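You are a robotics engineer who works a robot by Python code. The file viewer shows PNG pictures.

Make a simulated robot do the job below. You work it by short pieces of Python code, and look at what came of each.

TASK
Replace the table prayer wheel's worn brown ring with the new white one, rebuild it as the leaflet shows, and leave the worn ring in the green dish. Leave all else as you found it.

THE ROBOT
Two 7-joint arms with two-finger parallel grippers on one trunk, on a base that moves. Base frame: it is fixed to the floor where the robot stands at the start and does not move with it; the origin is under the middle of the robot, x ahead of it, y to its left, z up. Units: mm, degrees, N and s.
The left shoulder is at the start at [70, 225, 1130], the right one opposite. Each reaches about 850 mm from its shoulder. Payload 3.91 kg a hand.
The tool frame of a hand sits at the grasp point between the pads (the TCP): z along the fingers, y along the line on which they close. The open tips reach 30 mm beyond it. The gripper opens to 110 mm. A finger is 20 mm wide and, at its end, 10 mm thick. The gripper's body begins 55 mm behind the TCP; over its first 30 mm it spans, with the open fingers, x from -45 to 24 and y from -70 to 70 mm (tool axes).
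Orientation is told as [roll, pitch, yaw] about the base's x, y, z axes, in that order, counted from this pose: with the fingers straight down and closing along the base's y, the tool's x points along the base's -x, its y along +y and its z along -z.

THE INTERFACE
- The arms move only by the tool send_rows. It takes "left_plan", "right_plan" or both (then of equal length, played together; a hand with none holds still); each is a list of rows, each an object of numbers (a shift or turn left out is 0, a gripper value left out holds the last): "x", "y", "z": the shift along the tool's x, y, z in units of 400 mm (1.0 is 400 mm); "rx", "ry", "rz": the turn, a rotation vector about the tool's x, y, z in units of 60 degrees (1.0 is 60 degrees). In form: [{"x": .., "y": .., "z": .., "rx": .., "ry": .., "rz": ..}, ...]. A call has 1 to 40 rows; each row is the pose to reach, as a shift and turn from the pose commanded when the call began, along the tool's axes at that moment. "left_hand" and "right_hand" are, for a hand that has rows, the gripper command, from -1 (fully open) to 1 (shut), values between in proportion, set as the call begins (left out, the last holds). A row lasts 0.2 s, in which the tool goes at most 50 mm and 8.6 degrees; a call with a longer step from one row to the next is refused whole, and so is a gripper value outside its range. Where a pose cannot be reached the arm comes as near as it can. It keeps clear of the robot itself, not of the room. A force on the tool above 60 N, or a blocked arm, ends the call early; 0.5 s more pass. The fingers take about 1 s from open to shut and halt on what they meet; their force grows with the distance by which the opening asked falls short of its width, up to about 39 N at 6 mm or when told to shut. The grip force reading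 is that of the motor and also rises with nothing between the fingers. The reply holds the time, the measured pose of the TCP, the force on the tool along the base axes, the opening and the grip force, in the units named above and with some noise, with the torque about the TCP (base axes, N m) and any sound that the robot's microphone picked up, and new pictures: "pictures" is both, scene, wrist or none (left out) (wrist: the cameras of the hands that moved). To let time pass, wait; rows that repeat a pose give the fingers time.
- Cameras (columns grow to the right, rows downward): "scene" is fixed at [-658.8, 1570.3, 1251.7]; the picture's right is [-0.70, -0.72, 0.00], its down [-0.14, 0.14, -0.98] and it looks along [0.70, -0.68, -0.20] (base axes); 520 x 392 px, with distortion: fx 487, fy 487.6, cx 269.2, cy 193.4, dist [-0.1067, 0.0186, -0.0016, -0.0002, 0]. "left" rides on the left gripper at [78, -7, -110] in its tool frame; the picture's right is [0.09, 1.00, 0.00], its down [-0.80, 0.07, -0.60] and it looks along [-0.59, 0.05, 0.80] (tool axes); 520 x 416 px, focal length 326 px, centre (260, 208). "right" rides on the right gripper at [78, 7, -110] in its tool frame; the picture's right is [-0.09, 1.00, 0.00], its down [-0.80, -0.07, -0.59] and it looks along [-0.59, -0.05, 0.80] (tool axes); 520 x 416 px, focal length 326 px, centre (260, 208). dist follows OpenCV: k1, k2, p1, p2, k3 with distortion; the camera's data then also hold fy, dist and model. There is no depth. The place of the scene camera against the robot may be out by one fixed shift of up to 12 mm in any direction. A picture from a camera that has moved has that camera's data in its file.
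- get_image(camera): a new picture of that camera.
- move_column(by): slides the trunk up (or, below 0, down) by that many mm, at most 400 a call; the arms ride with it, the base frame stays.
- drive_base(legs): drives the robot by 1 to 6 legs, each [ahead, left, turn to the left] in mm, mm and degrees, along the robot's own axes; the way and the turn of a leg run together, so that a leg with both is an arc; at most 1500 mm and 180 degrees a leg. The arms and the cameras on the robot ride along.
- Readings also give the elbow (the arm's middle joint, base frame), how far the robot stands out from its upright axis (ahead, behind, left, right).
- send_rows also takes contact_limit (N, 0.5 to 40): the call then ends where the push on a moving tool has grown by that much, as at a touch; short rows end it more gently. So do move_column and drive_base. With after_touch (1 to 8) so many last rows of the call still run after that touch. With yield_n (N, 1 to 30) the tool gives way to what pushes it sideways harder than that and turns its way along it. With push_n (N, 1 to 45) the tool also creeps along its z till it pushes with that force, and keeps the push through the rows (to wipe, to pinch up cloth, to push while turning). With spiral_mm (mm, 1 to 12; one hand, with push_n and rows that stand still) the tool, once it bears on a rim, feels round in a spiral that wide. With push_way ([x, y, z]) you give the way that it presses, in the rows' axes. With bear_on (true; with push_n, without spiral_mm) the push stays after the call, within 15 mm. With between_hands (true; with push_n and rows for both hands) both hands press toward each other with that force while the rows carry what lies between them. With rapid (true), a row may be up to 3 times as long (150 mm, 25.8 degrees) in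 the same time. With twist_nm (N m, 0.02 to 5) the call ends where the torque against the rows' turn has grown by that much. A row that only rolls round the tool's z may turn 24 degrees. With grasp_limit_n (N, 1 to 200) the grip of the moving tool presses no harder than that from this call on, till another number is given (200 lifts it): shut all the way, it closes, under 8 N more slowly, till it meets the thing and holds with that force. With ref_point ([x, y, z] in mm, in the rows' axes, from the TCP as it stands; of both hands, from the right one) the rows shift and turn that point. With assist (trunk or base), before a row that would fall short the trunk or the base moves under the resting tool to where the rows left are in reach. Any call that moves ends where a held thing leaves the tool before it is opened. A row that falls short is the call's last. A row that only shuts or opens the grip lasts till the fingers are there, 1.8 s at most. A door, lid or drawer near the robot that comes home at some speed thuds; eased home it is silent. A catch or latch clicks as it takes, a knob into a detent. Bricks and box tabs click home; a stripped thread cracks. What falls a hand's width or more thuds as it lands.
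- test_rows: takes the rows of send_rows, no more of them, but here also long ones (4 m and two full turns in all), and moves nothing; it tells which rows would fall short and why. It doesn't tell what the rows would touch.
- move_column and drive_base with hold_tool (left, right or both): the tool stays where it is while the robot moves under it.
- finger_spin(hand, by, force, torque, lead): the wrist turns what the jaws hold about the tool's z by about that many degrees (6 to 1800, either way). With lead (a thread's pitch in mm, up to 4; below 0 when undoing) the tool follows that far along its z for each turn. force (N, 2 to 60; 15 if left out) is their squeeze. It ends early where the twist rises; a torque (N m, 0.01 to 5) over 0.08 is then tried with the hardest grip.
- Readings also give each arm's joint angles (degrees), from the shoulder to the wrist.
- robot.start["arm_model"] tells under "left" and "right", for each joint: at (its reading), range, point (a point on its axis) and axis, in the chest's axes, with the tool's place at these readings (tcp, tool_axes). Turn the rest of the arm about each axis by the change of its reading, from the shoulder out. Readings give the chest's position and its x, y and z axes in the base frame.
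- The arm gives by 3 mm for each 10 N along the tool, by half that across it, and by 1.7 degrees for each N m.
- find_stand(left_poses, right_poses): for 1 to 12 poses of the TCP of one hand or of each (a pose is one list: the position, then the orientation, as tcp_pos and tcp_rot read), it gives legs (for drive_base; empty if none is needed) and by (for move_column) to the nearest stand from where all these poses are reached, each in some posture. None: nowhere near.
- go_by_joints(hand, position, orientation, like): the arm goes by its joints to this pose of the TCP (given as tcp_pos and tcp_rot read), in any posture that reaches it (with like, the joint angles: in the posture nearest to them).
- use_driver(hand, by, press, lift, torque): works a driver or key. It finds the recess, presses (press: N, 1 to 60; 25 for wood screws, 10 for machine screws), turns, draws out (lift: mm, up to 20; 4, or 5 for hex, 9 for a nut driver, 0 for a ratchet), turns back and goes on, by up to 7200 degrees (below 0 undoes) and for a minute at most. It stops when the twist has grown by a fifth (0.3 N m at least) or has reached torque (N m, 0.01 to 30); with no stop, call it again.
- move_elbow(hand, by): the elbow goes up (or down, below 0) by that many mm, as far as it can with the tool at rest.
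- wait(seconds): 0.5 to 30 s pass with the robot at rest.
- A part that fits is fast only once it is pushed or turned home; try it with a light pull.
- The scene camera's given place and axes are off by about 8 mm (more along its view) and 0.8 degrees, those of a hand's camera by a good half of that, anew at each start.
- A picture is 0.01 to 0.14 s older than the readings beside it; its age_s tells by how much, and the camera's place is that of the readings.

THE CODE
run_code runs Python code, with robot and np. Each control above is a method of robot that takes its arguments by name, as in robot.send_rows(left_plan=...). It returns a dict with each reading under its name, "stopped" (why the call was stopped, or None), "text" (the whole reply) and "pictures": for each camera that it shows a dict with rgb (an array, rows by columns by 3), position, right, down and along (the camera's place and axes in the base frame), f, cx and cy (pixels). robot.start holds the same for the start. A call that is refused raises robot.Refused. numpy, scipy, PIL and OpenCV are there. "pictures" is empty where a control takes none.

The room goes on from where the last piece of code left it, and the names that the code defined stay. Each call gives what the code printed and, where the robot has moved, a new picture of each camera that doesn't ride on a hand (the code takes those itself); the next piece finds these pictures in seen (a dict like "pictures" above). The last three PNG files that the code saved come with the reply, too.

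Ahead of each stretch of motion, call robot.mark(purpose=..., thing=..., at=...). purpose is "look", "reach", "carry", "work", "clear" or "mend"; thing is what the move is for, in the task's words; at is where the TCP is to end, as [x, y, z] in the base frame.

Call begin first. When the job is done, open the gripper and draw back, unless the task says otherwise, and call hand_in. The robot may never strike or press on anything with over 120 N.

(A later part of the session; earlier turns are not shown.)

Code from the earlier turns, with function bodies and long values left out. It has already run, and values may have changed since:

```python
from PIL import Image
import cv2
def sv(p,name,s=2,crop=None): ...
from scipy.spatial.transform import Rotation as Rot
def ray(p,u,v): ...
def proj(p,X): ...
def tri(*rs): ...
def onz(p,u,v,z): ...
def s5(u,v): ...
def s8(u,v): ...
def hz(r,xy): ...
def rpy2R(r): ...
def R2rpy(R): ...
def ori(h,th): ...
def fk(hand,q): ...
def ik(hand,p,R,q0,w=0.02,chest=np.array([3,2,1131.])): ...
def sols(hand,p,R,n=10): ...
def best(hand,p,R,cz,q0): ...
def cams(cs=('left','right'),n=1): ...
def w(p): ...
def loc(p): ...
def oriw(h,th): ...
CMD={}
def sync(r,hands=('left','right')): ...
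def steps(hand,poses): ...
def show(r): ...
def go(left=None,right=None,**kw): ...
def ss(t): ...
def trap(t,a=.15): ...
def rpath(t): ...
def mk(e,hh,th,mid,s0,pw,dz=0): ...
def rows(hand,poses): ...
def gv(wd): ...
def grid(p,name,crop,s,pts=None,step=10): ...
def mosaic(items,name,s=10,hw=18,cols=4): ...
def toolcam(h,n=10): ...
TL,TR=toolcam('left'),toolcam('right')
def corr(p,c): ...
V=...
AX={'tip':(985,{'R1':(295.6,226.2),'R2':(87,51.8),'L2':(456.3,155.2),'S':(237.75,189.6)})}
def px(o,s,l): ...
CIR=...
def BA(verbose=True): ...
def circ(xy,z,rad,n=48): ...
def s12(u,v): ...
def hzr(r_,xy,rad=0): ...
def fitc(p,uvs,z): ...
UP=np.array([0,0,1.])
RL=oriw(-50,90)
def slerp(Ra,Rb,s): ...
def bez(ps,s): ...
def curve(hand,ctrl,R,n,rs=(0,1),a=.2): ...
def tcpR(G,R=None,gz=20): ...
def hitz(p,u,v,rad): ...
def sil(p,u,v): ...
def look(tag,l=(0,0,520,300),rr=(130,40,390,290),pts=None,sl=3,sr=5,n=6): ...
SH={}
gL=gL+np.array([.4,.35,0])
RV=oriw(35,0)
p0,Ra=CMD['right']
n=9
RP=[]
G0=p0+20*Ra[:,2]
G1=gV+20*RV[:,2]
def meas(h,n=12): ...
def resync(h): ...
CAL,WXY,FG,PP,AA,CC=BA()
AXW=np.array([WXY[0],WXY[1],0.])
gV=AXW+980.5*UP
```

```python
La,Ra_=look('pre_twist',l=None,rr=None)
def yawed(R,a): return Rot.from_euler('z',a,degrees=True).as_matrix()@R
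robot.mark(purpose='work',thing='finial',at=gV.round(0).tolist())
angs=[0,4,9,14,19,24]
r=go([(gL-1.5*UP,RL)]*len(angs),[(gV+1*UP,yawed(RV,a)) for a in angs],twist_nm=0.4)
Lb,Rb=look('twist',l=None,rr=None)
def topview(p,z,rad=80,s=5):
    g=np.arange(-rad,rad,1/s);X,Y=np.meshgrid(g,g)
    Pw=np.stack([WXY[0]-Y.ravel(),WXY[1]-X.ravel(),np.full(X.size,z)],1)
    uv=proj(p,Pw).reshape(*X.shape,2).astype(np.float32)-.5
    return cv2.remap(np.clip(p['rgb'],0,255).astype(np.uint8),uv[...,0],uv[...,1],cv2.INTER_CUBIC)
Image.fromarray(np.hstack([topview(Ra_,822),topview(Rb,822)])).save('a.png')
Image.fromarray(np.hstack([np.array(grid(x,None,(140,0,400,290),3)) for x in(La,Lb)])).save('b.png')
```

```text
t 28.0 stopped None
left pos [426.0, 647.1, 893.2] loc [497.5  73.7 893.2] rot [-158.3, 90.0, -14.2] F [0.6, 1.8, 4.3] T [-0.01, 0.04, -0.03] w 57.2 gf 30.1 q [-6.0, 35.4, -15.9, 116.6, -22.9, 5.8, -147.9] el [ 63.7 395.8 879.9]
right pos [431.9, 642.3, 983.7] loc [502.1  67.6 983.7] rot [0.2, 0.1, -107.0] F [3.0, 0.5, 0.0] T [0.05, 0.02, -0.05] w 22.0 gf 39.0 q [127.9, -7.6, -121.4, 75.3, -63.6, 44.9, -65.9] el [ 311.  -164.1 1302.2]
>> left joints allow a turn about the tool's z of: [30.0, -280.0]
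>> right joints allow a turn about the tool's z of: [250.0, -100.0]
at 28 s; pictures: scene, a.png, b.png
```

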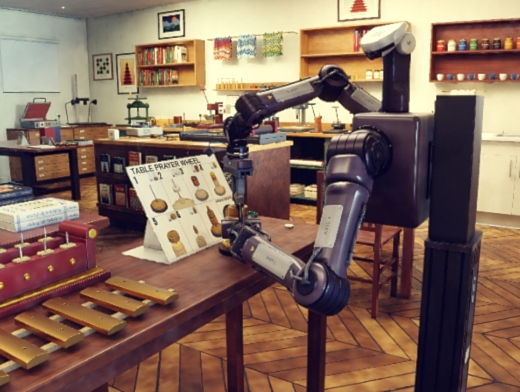

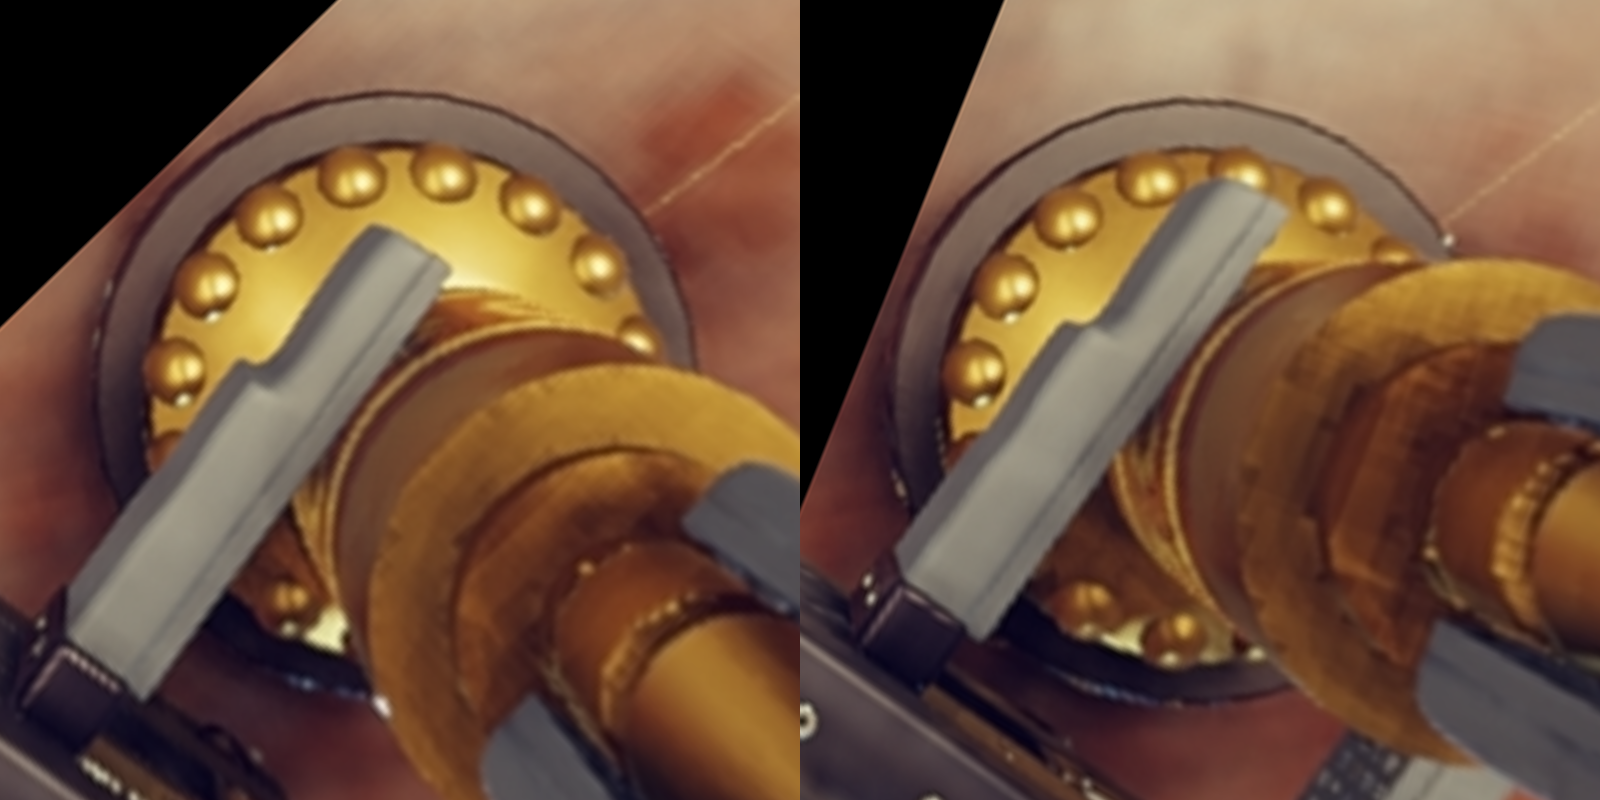

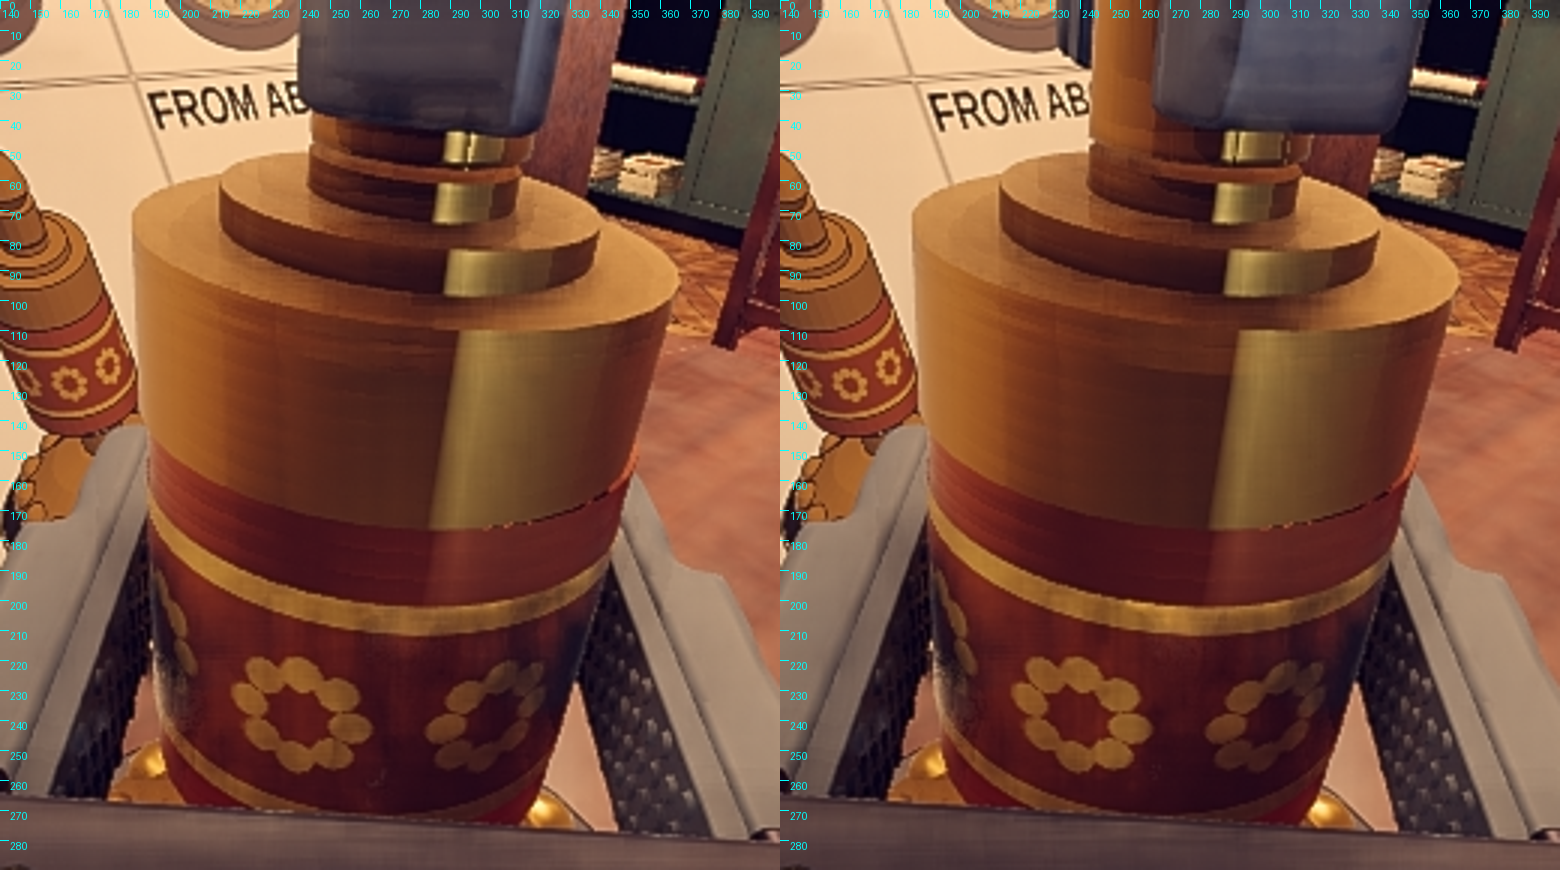

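```python
print('bead diff',np.abs(La['rgb'][255:275,322:345]-Lb['rgb'][255:275,322:345]).mean(),np.abs(La['rgb'][248:265,178:192]-Lb['rgb'][248:265,178:192]).mean())
angs=[40,60,80,100,114]
RP=[(gV+(1+a/360)*UP,yawed(RV,a)) for a in angs]
print(robot.test_rows(right_plan=rows('right',RP))['text'])
r=go(None,RP,twist_nm=0.4)
Lc,Rc_=look('twist2',l=None,rr=None)
Image.fromarray(np.hstack([topview(Rb,822),topview(Rc_,822)])).save('a.png')
Image.fromarray(np.vstack([np.array(grid(x,None,(215,20,345,80),10)) for x in(La,Lc)])).save('b.png')
```

```text
bead diff 3.165700483091787 5.403828197945845
every row is in reach
t 29.4 stopped None
left pos [426.2, 647.0, 893.2] loc [497.7  73.6 893.2] rot [-179.9, 90.1, -35.8] F [-2.0, 1.6, 4.4] T [0.03, 0.09, -0.02] w 57.2 gf 30.0 q [-6.0, 35.4, -15.9, 116.5, -22.9, 5.8, -147.9] el [ 63.5 393.5 880.7]
right pos [432.1, 642.4, 983.9] loc [502.3  67.7 983.9] rot [0.0, 0.1, -16.8] F [4.4, -0.4, -0.2] T [0.04, 0.01, 0.01] w 22.0 gf 39.7 q [136.5, -11.2, -133.4, 80.3, -41.8, 52.7, -142.0] el [ 282.6 -150.6 1331.1]
>> right joints allow a turn about the tool's z of: [340.0, -30.0]
at 29 s; pictures: scene, a.png, b.png
```

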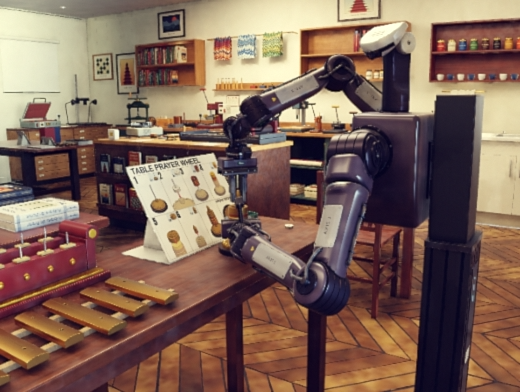

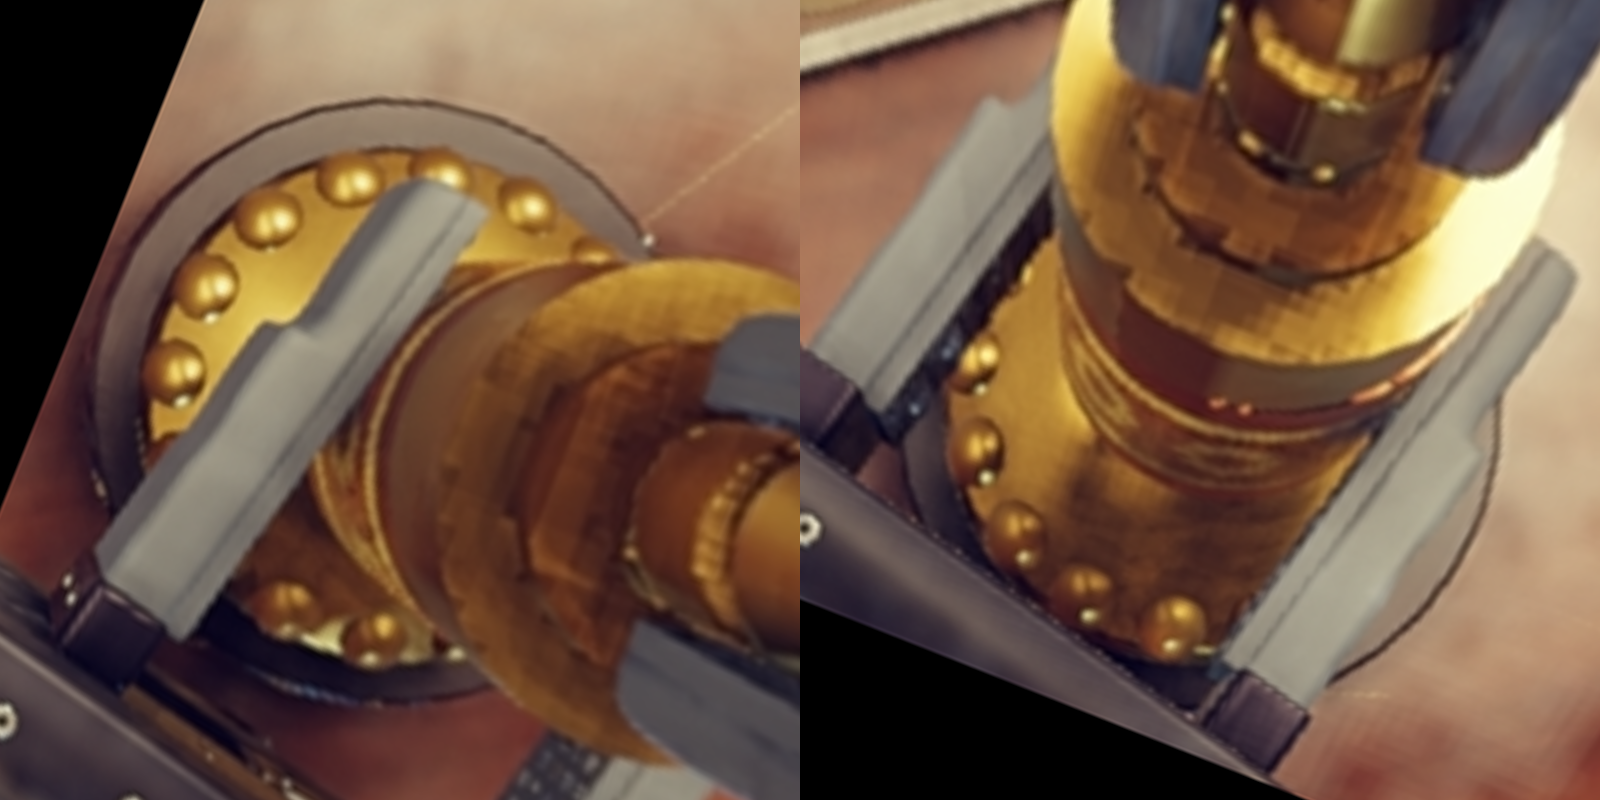

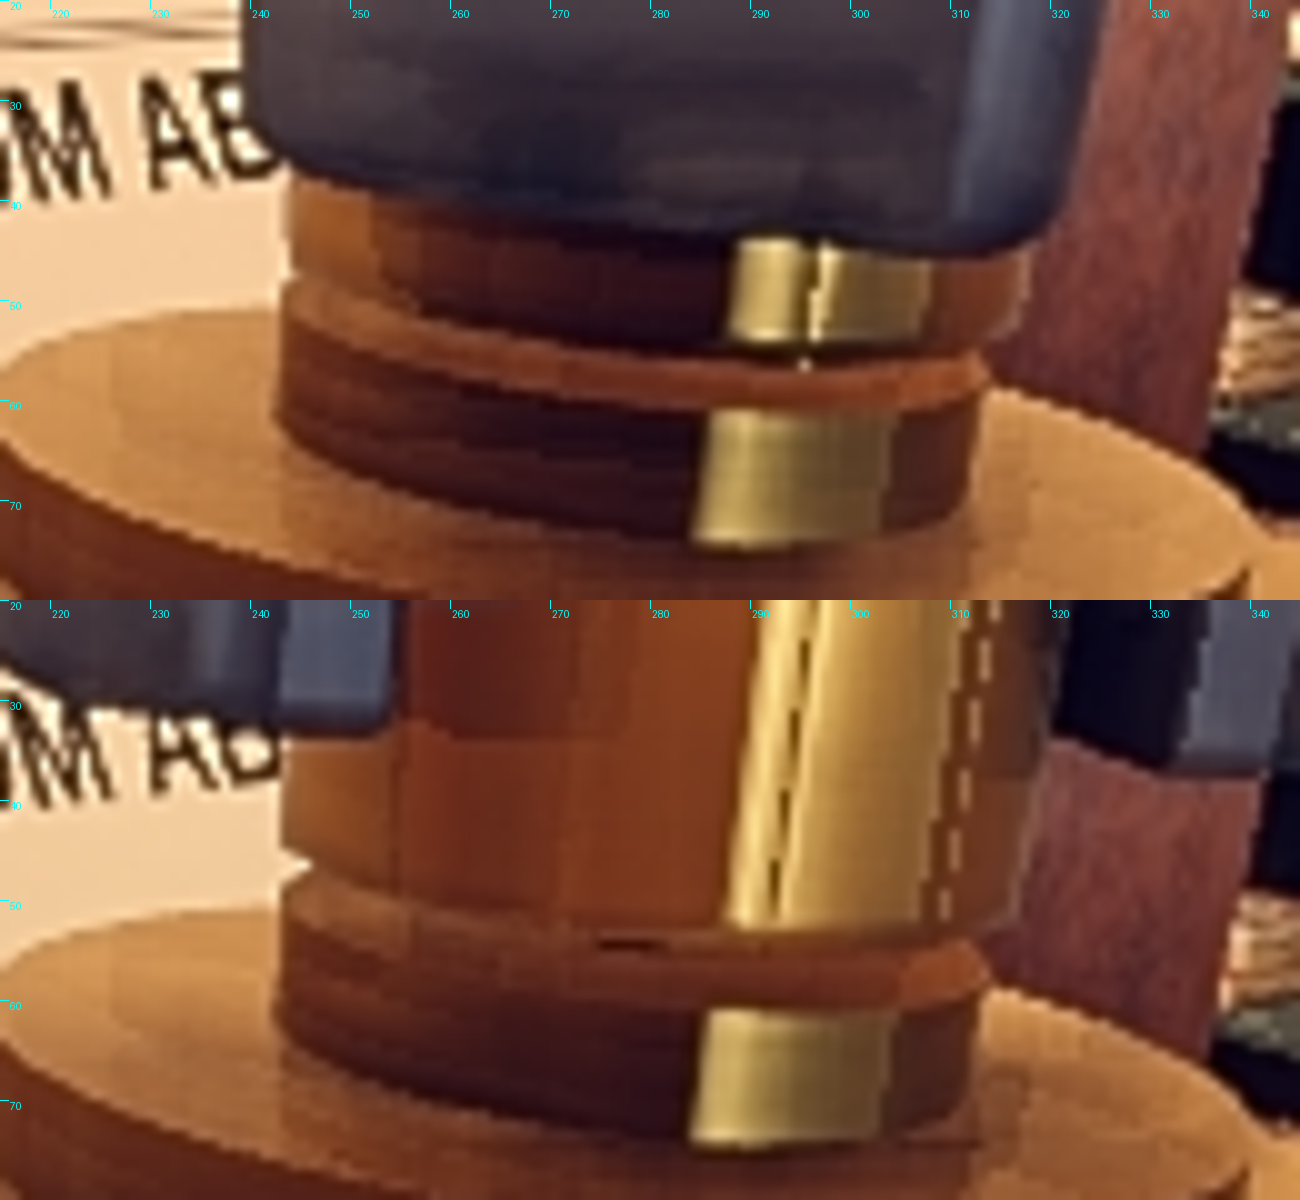

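```python
robot.mark(purpose='work',thing='finial',at=(gV+9*UP).round(0).tolist())
r=robot.finger_spin(hand='right',by=-1800,force=18,lead=-1.4)
show(r)
Ld,Rd=look('spin1',l=(140,0,400,200),sl=5)
```

```text
t 95.4 stopped None
left pos [426.6, 646.8, 894.2] loc [498.1  73.3 894.2] rot [50.9, 90.1, -165.1] F [0.2, -0.1, -0.7] T [-0.04, 0.0, 0.02] w 57.2 gf 30.2 q [-5.9, 35.4, -15.9, 116.4, -23.0, 5.8, -147.8] el [ 63.5 393.5 880.7]
right pos [431.1, 643.5, 985.7] loc [501.6  69.  985.7] rot [0.4, 0.1, -5.6] F [-0.3, 1.3, 0.6] T [0.0, -0.02, 0.0] w 35.4 gf 0.0 q [135.7, -10.3, -131.6, 79.8, -45.0, 52.1, -155.5] el [ 285.1 -155.4 1329.9]
>> fingers rolled: -910.0
>> strokes: 6
at 95 s; pictures: scene, l.png, r.png
```

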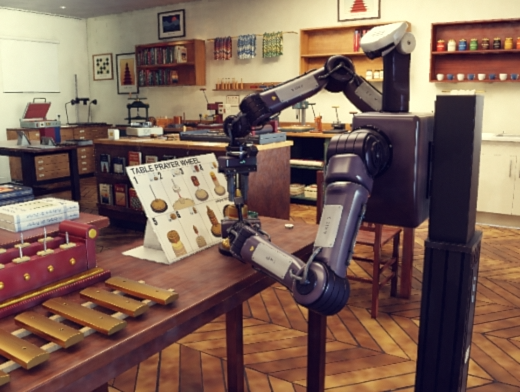

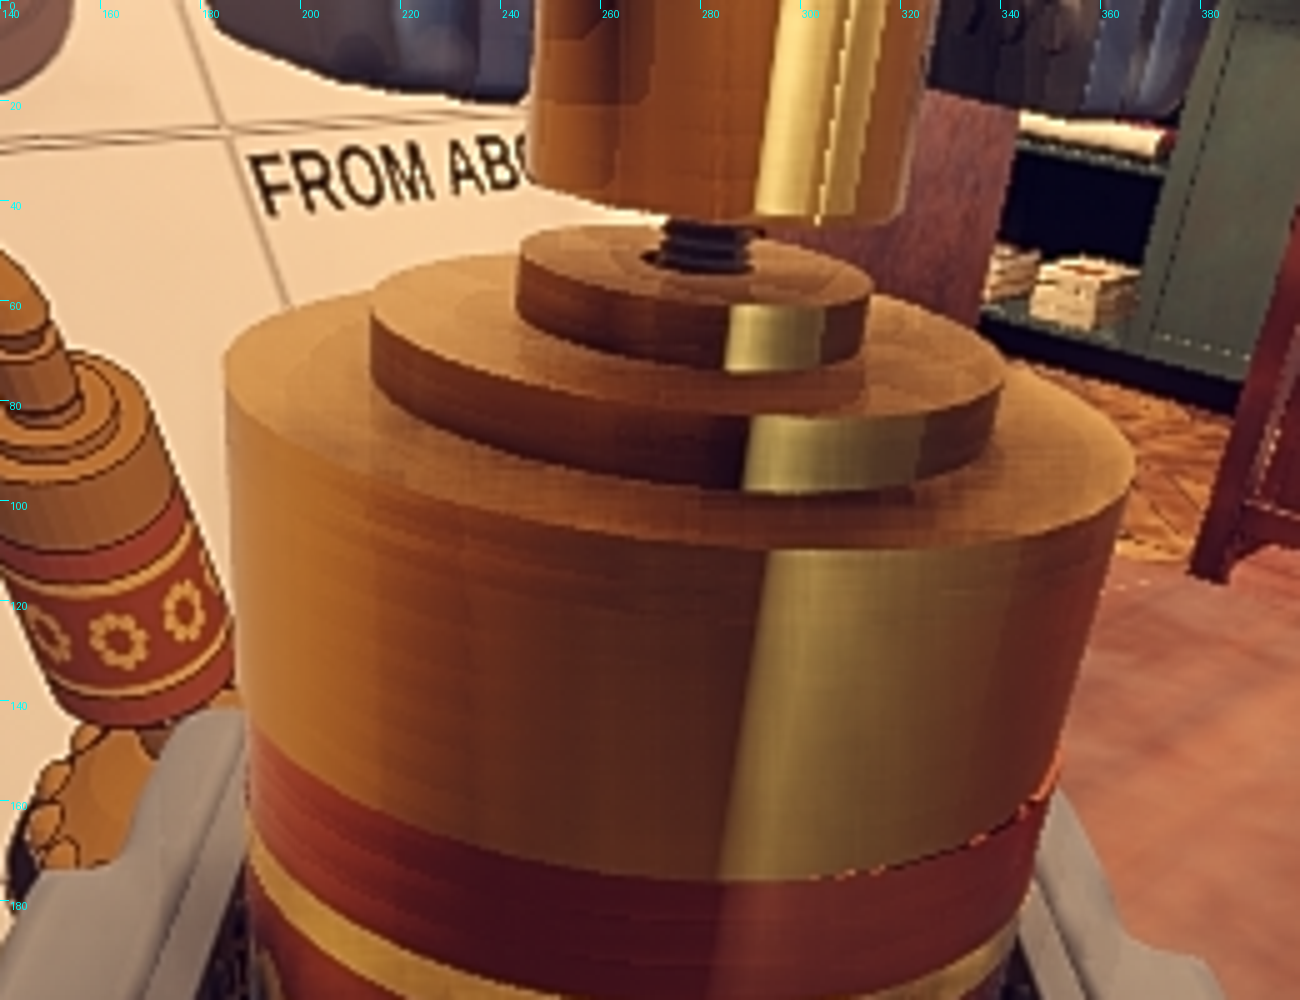

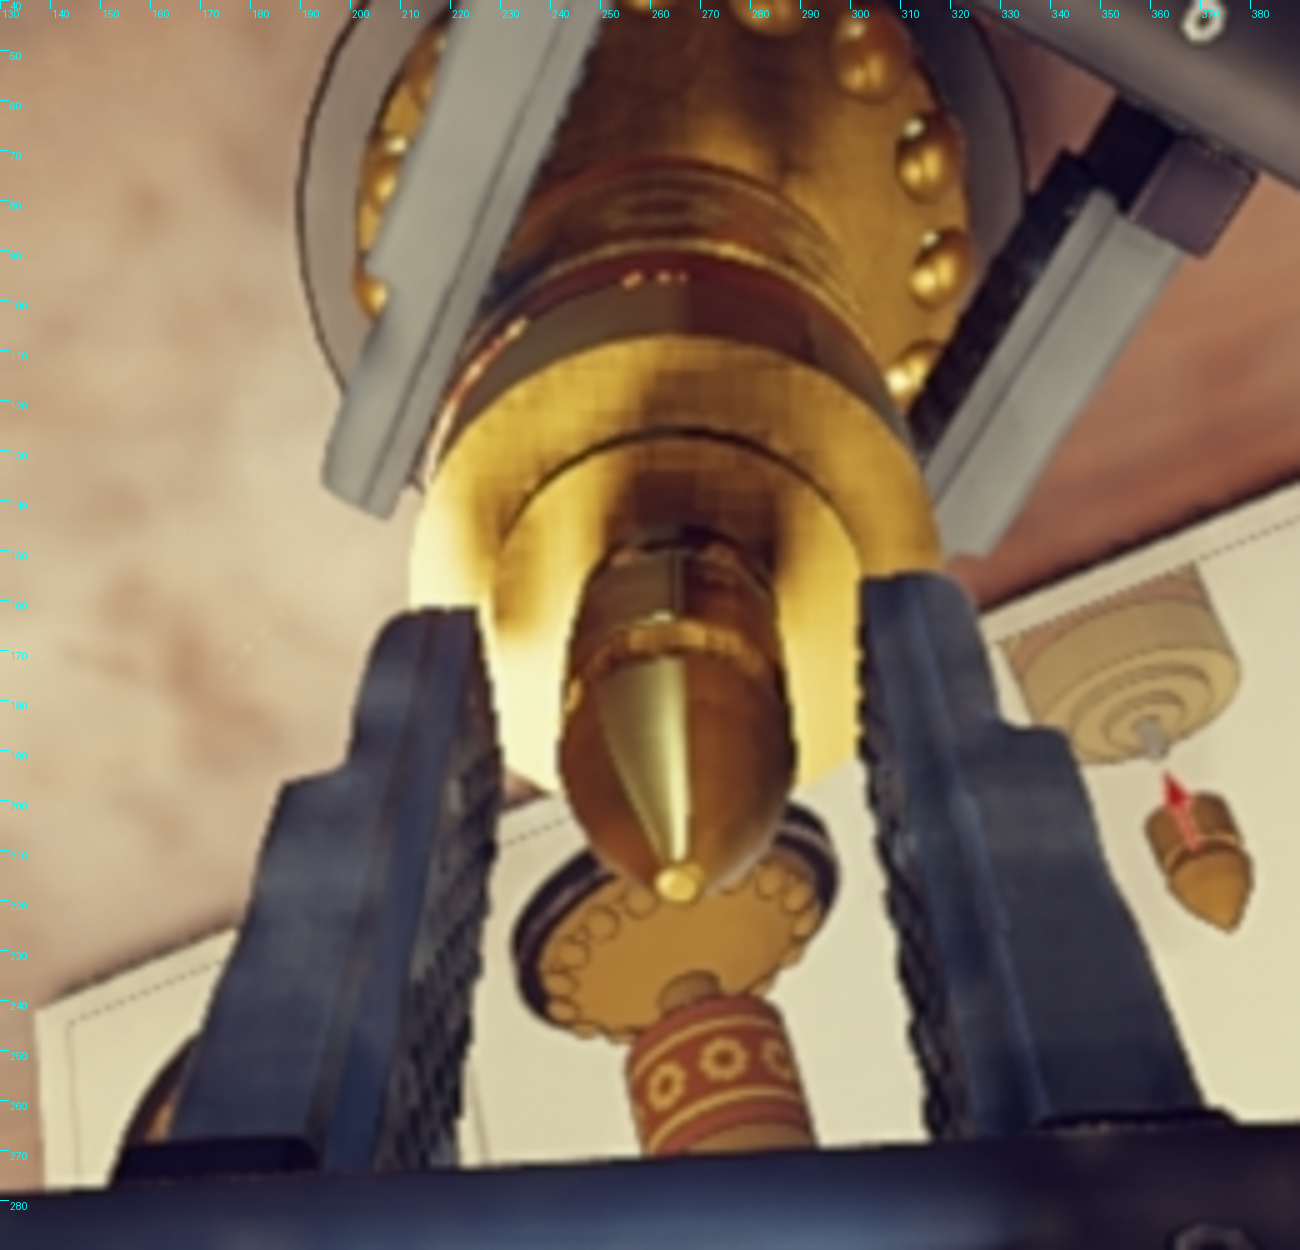

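```python
r=robot.finger_spin(hand='right',by=-1800,force=18,lead=-1.0)
show(r)
Ld,Rd=look('spin2',l=(140,0,400,200),sl=5)
```

```text
t 136.5 stopped it has come off its thread and is still held
left pos [426.5, 646.8, 894.2] loc [498.   73.3 894.2] rot [53.5, 90.0, -162.6] F [-1.1, 0.4, -0.8] T [-0.01, 0.04, -0.04] w 57.2 gf 29.9 q [-5.9, 35.4, -15.9, 116.4, -23.0, 5.8, -147.8] el [ 63.5 393.5 880.7]
right pos [432.9, 641.5, 991.9] loc [502.9  66.6 991.9] rot [0.5, 0.2, -5.5] F [-0.2, 0.2, -1.3] T [-0.03, 0.03, 0.0] w 22.0 gf 18.9 q [135.4, -9.7, -130.3, 79.2, -47.6, 52.1, -157.5] el [ 282.7 -162.1 1326. ]
>> fingers rolled: -540.0
>> strokes: 4
>> stopped: it has come off its thread and is still held
at 137 s; pictures: scene, l.png, r.png
```

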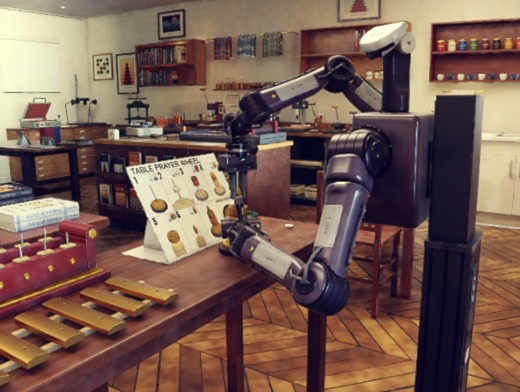

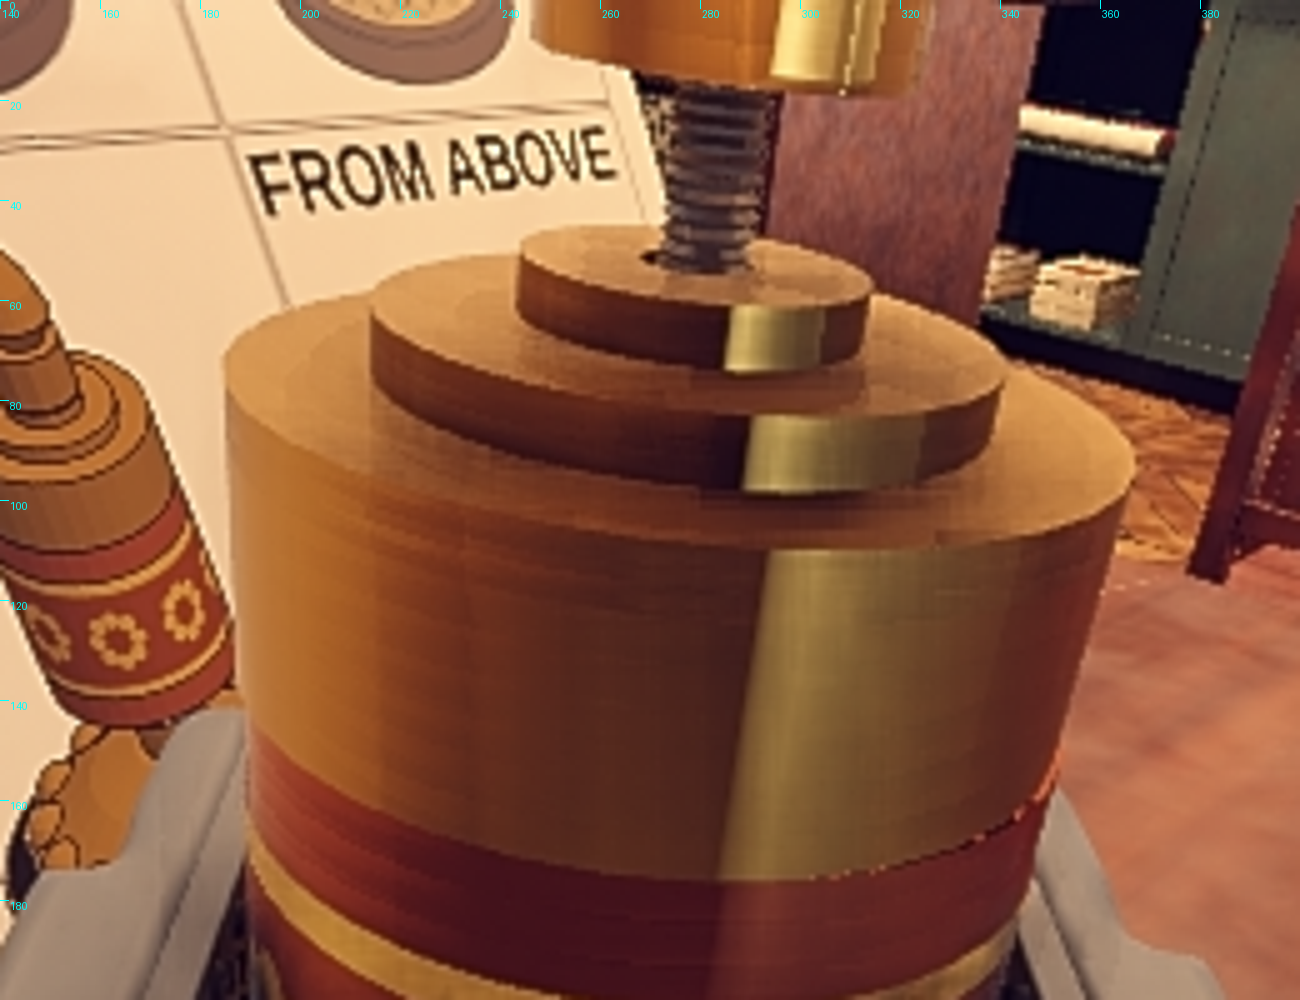

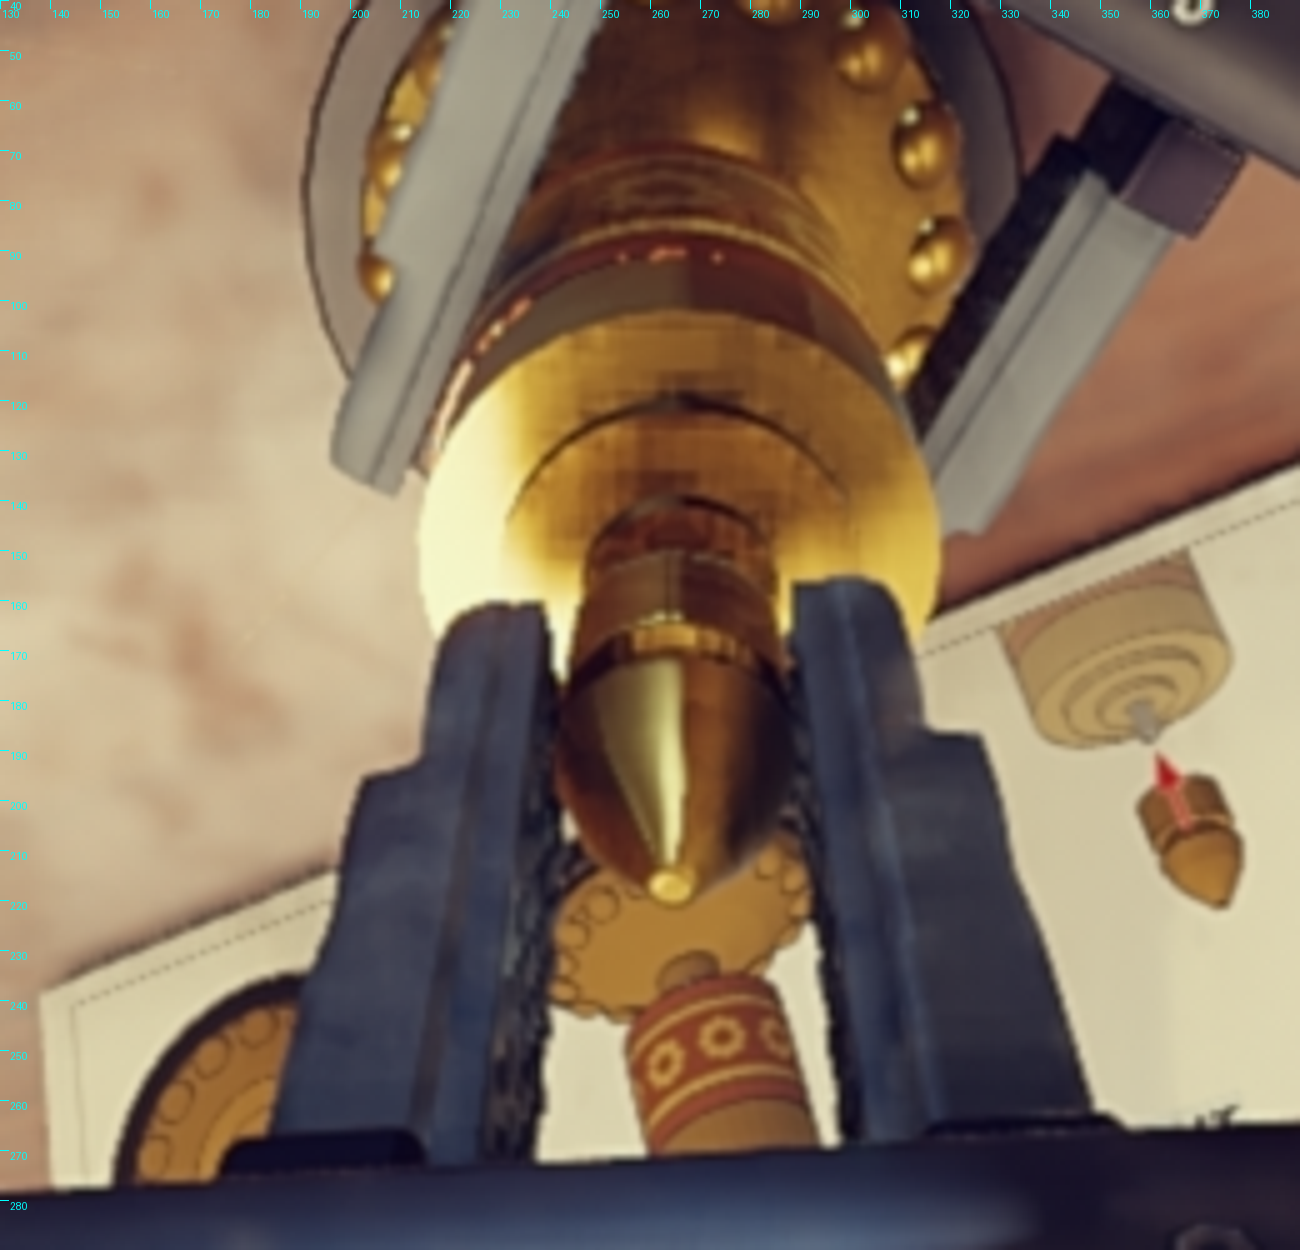

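```python
pm,Rm,_=meas('right',1)
pOff=(pm+np.array(r['right_tcp_pos']))/2;ROff=slerp(Rm,rpy2R(r['right_tcp_rot']),.5);print(pOff,R2rpy(ROff))
print('finbot',hitz(Ld,140+850/5,92/5,11.3))
CMD['right']=(pOff,ROff)
FS=w([480,-110,0])
N=22
RP=curve('right',[pOff+70*UP,FS+1060*UP,FS+960*UP,FS+843*UP],RV,N,(0,1),a=.25)
p0,Ra=CMD['right']
RP=[(p,slerp(Ra,RV,trap(((i+1)/N-.08)/.85,.12))) for i,(p,_) in enumerate(RP)]
print(steps('right',RP),[loc(p).round(0).tolist() for p,_ in RP[:12]])
print(robot.test_rows(right_plan=rows('right',RP))['text'])
```

```text
[432.59600908 641.62595588 992.76876002] [ 0.52288321  0.17388406 -5.49060874]
finbot 957.8
(np.float64(20.56518396791344), np.float64(7.620884875643589)) [[503.0, 67.0, 995.0], [502.0, 66.0, 1000.0], [502.0, 63.0, 1009.0], [501.0, 55.0, 1019.0], [499.0, 41.0, 1028.0], [497.0, 22.0, 1034.0], [494.0, 2.0, 1036.0], [492.0, -19.0, 1033.0], [489.0, -38.0, 1027.0], [487.0, -56.0, 1017.0], [485.0, -72.0, 1004.0], [483.0, -84.0, 988.0]]
every row is in reach
at 137 s; pictures: scene
```

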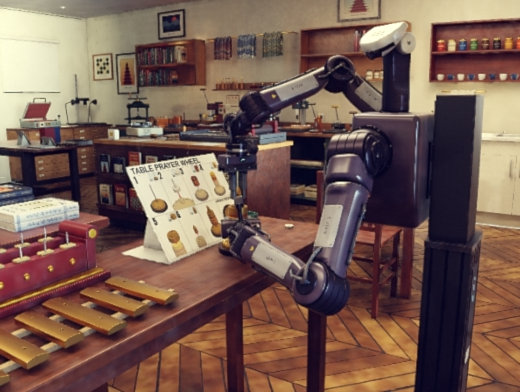

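```python
RP=curve('right',[pOff+35*UP,pOff+70*UP,FS+1060*UP,FS+960*UP,FS+843*UP],RV,N,(0,1),a=.25)
RP=[(p,slerp(Ra,RV,trap(((i+1)/N-.08)/.85,.12))) for i,(p,_) in enumerate(RP)]
print([loc(p).round(1).tolist() for p,_ in RP[:6]])
robot.mark(purpose='carry',thing='finial',at=(FS+832*UP).round(0).tolist())
r=go(None,RP)
r=go(None,[(FS+z*UP,RV) for z in(839,836,834,832,830,828,826,824)],contact_limit=3)
print(meas('right',1)[0])
Le,Re=look('findown',rr=(0,0,520,300),sr=3)
```

```text
[[502.6, 66.8, 994.7], [502.6, 66.7, 1000.3], [502.4, 65.3, 1009.6], [501.7, 59.6, 1021.4], [500.0, 46.2, 1031.5], [497.5, 26.9, 1036.8]]
t 141.5 stopped None
left pos [426.6, 646.5, 894.2] loc [498.   73.  894.2] rot [12.5, 89.8, 156.5] F [-0.3, 0.0, 0.0] T [0.0, 0.03, 0.01] w 57.2 gf 29.9 q [-6.0, 35.5, -15.8, 116.5, -23.0, 5.9, -147.7] el [ 67.4 393.9 881. ]
right pos [455.2, 463.8, 842.3] loc [ 481.2 -111.2  842.3] rot [-0.2, 0.1, -131.0] F [0.7, 0.0, -0.5] T [-0.03, 0.0, -0.01] w 21.4 gf 37.2 q [113.4, 23.9, -125.0, 100.7, -61.4, 16.2, -50.5] el [ 335.2 -330.4 1229.7]
>> right joints allow a turn about the tool's z of: [230.0, -130.0]
t 142.9 stopped stopped in row 5 (right hand): the force on the tool changed by as much as was asked; the commanded pose now lies on the row's line, as far along as the tool got
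left pos [426.5, 646.3, 894.2] loc [497.8  72.8 894.2] rot [23.6, 89.9, 167.6] F [-0.9, -0.6, -0.1] T [-0.07, 0.04, -0.03] w 57.2 gf 29.5 q [-6.0, 35.5, -15.8, 116.5, -23.0, 5.9, -147.7] el [ 67.4 393.9 881. ]
right pos [455.1, 464.7, 835.9] loc [ 481.3 -110.3  835.9] rot [-0.2, 0.1, -131.0] F [-0.2, -0.4, -0.5] T [0.03, 0.02, 0.02] w 21.4 gf 37.2 q [112.4, 23.8, -125.3, 100.4, -60.9, 15.4, -50.7] el [ 336.6 -331.1 1225.3]
>> right joints allow a turn about the tool's z of: [230.0, -130.0]
>> stopped in row 5 (right hand): the force on the tool changed by as much as was asked; the commanded pose now lies on the row's line, as far along as the tool got
[454.15056877 465.27469306 835.0740361 ]
at 143 s; pictures: scene, l.png, r.png
```

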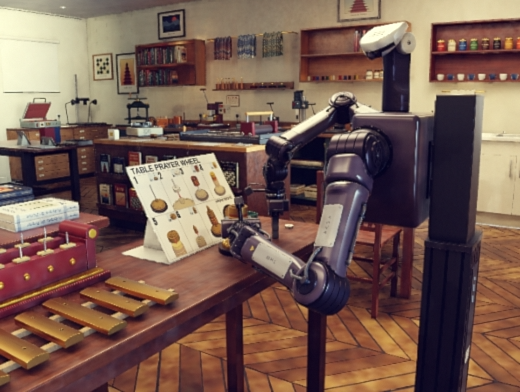

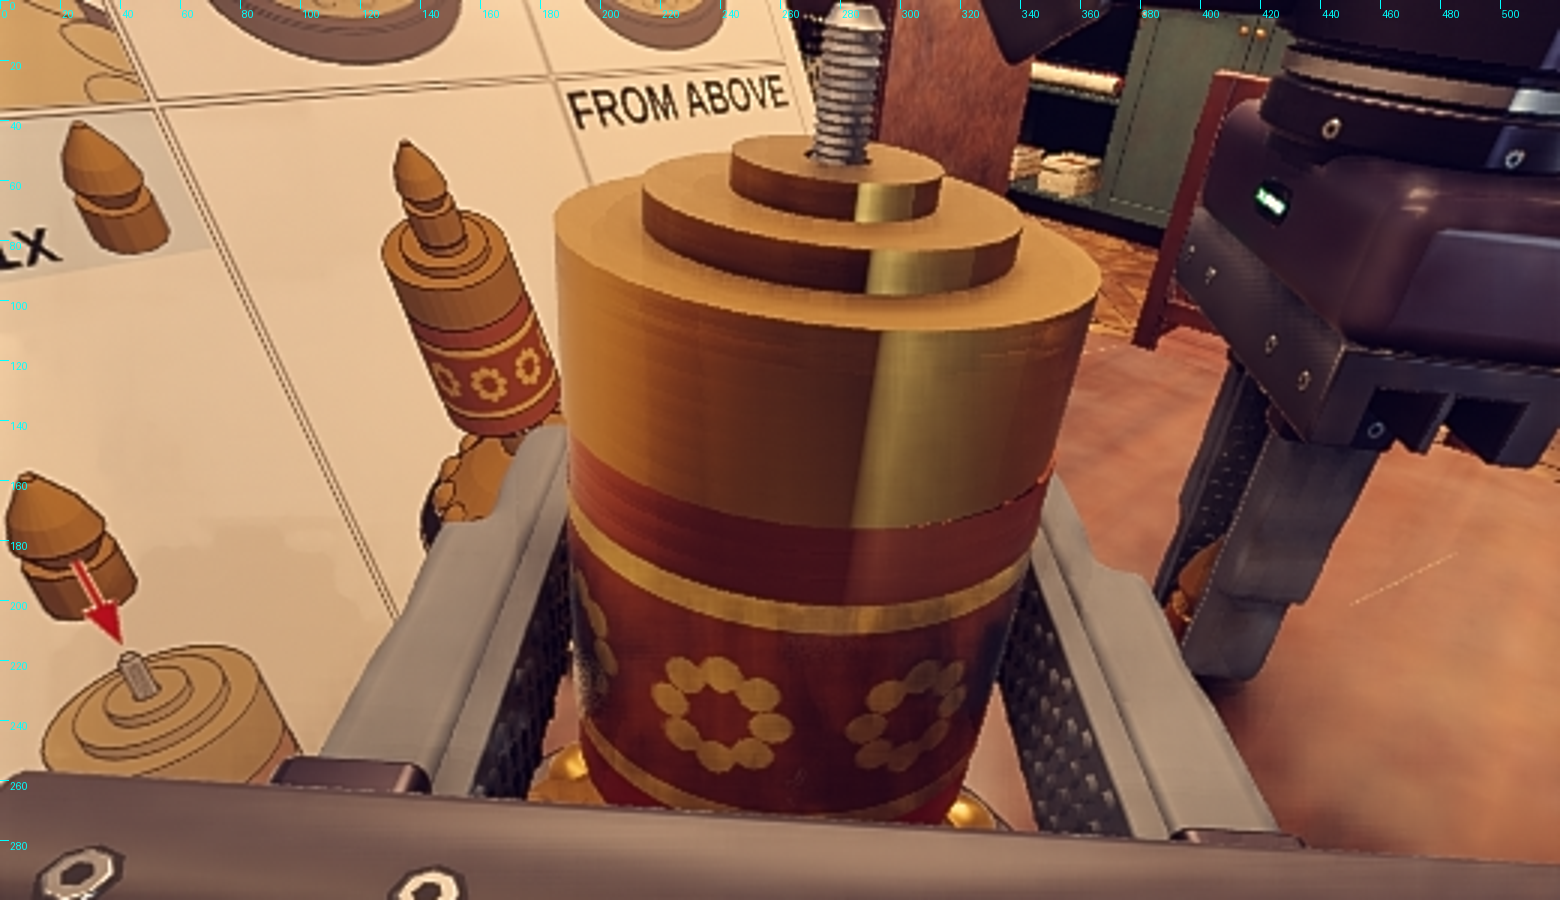

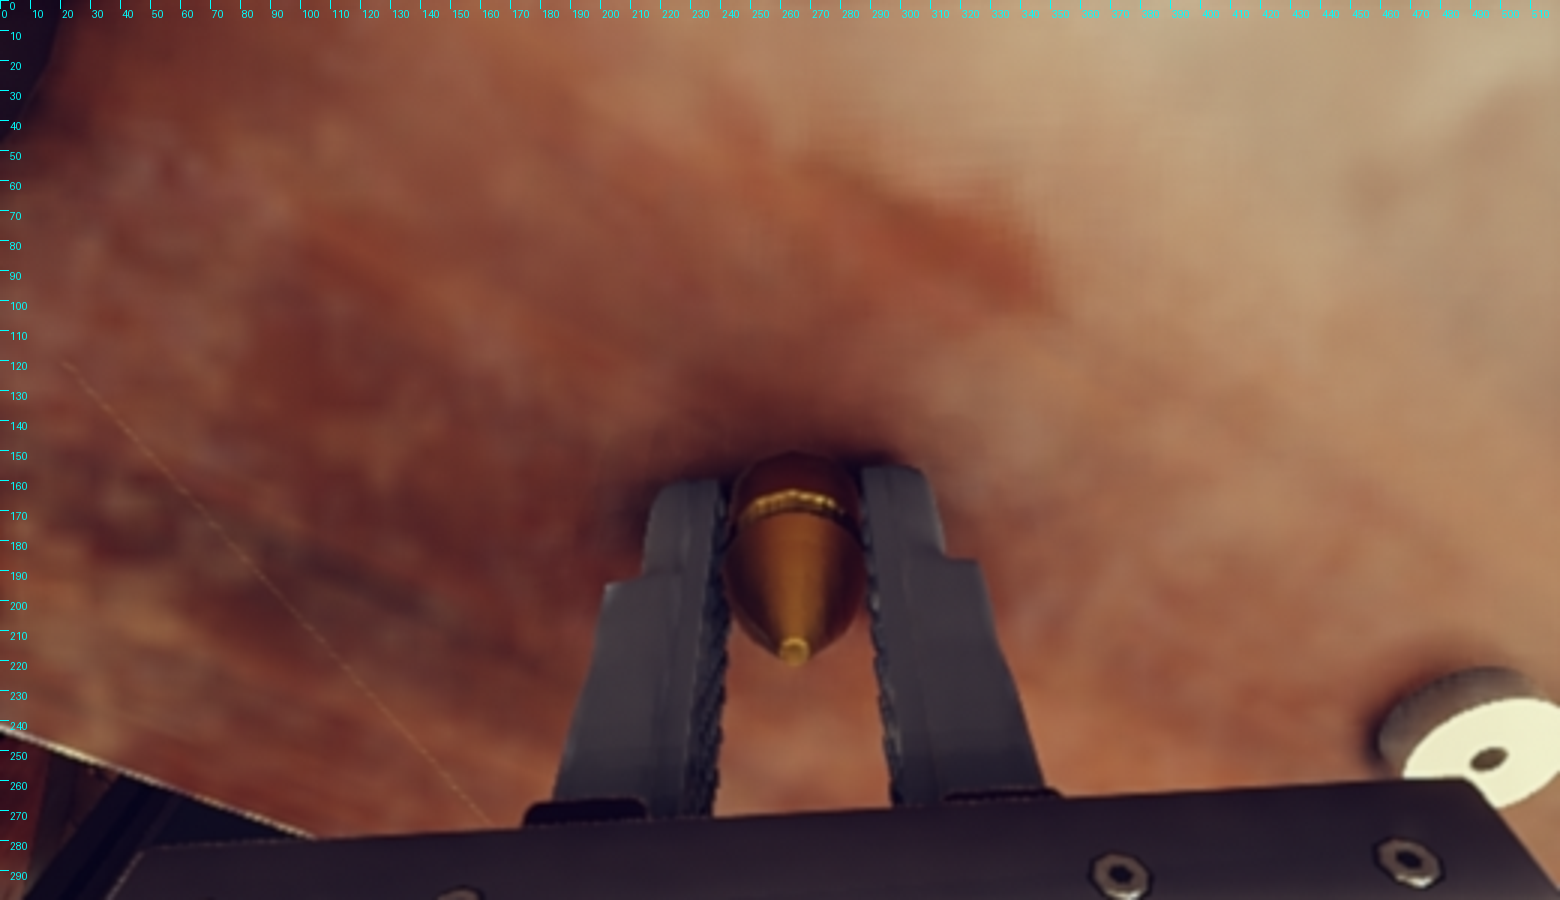

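```python
CMD['right']=(FS+835.3*UP,RV)
robot.mark(purpose='clear',thing='finial',at=(FS+835*UP).round(0).tolist())
r=go(None,[(FS+834.7*UP,RV)]*3,right_hand=gv(48))
Lf,Rf=look('finfree',l=None,rr=None)
print('left',meas('left',1)[0],CMD['left'][0])
robot.mark(purpose='carry',thing='drum with scroll and lid',at=(gL+106*UP).round(0).tolist())
n=22
gL2=gL+np.array([-.1,-.1,0])
LP=[(gL2+(-1.5+107.5*trap((i+1)/n,.12))*UP,RL) for i in range(n)]
RP=[(FS+(834.7+85*trap((i+1)/n,.12))*UP,RV) for i in range(n)]
print(robot.test_rows(left_plan=rows('left',LP),right_plan=rows('right',RP))['text'])
r=go(LP,RP,contact_limit=9)
Lg,Rg=look('drumup',rr=(0,0,520,300),sr=3)
grid(Rf,'a.png',(190,120,340,260),6)
```

```text
t 144.7 stopped None
left pos [426.5, 646.4, 894.2] loc [497.9  72.9 894.2] rot [24.2, 89.9, 168.2] F [-0.3, -0.1, 0.4] T [-0.02, 0.07, 0.02] w 57.2 gf 29.9 q [-6.0, 35.5, -15.8, 116.4, -23.0, 5.9, -147.7] el [ 67.4 393.9 881. ]
right pos [452.3, 464.6, 832.6] loc [ 478.6 -109.7  832.6] rot [-0.2, 0.1, -131.0] F [-0.3, 0.6, -0.6] T [0.02, 0.02, 0.0] w 47.9 gf 0.2 q [112.2, 23.7, -125.3, 100.4, -60.8, 15.3, -50.5] el [ 337.7 -331.7 1226.1]
>> right joints allow a turn about the tool's z of: [230.0, -130.0]
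left [427.11354136 646.23304041 893.16481645] [426.93164709 646.94868798 892.5       ]
every row is in reach
t 149.9 stopped None
left pos [427.5, 645.4, 1000.8] loc [ 498.6   71.7 1000.8] rot [-12.3, 89.8, 131.8] F [0.1, -0.9, -3.7] T [0.04, 0.01, 0.01] w 57.2 gf 30.2 q [1.7, 38.5, -10.1, 127.7, -29.4, -4.9, -132.3] el [ 96.8 409.5 890.9]
right pos [454.7, 465.9, 919.7] loc [ 481.2 -109.   919.7] rot [-0.2, 0.1, -131.0] F [-0.1, 0.0, -0.2] T [-0.01, -0.01, -0.01] w 47.9 gf 0.1 q [121.2, 25.7, -120.2, 102.2, -68.6, 23.9, -51.4] el [ 313.1 -338.6 1266.2]
>> left joints allow a turn about the tool's z of: [50.0, -320.0]
>> right joints allow a turn about the tool's z of: [230.0, -130.0]
at 150 s; pictures: scene, l.png, r.png, a.png
```

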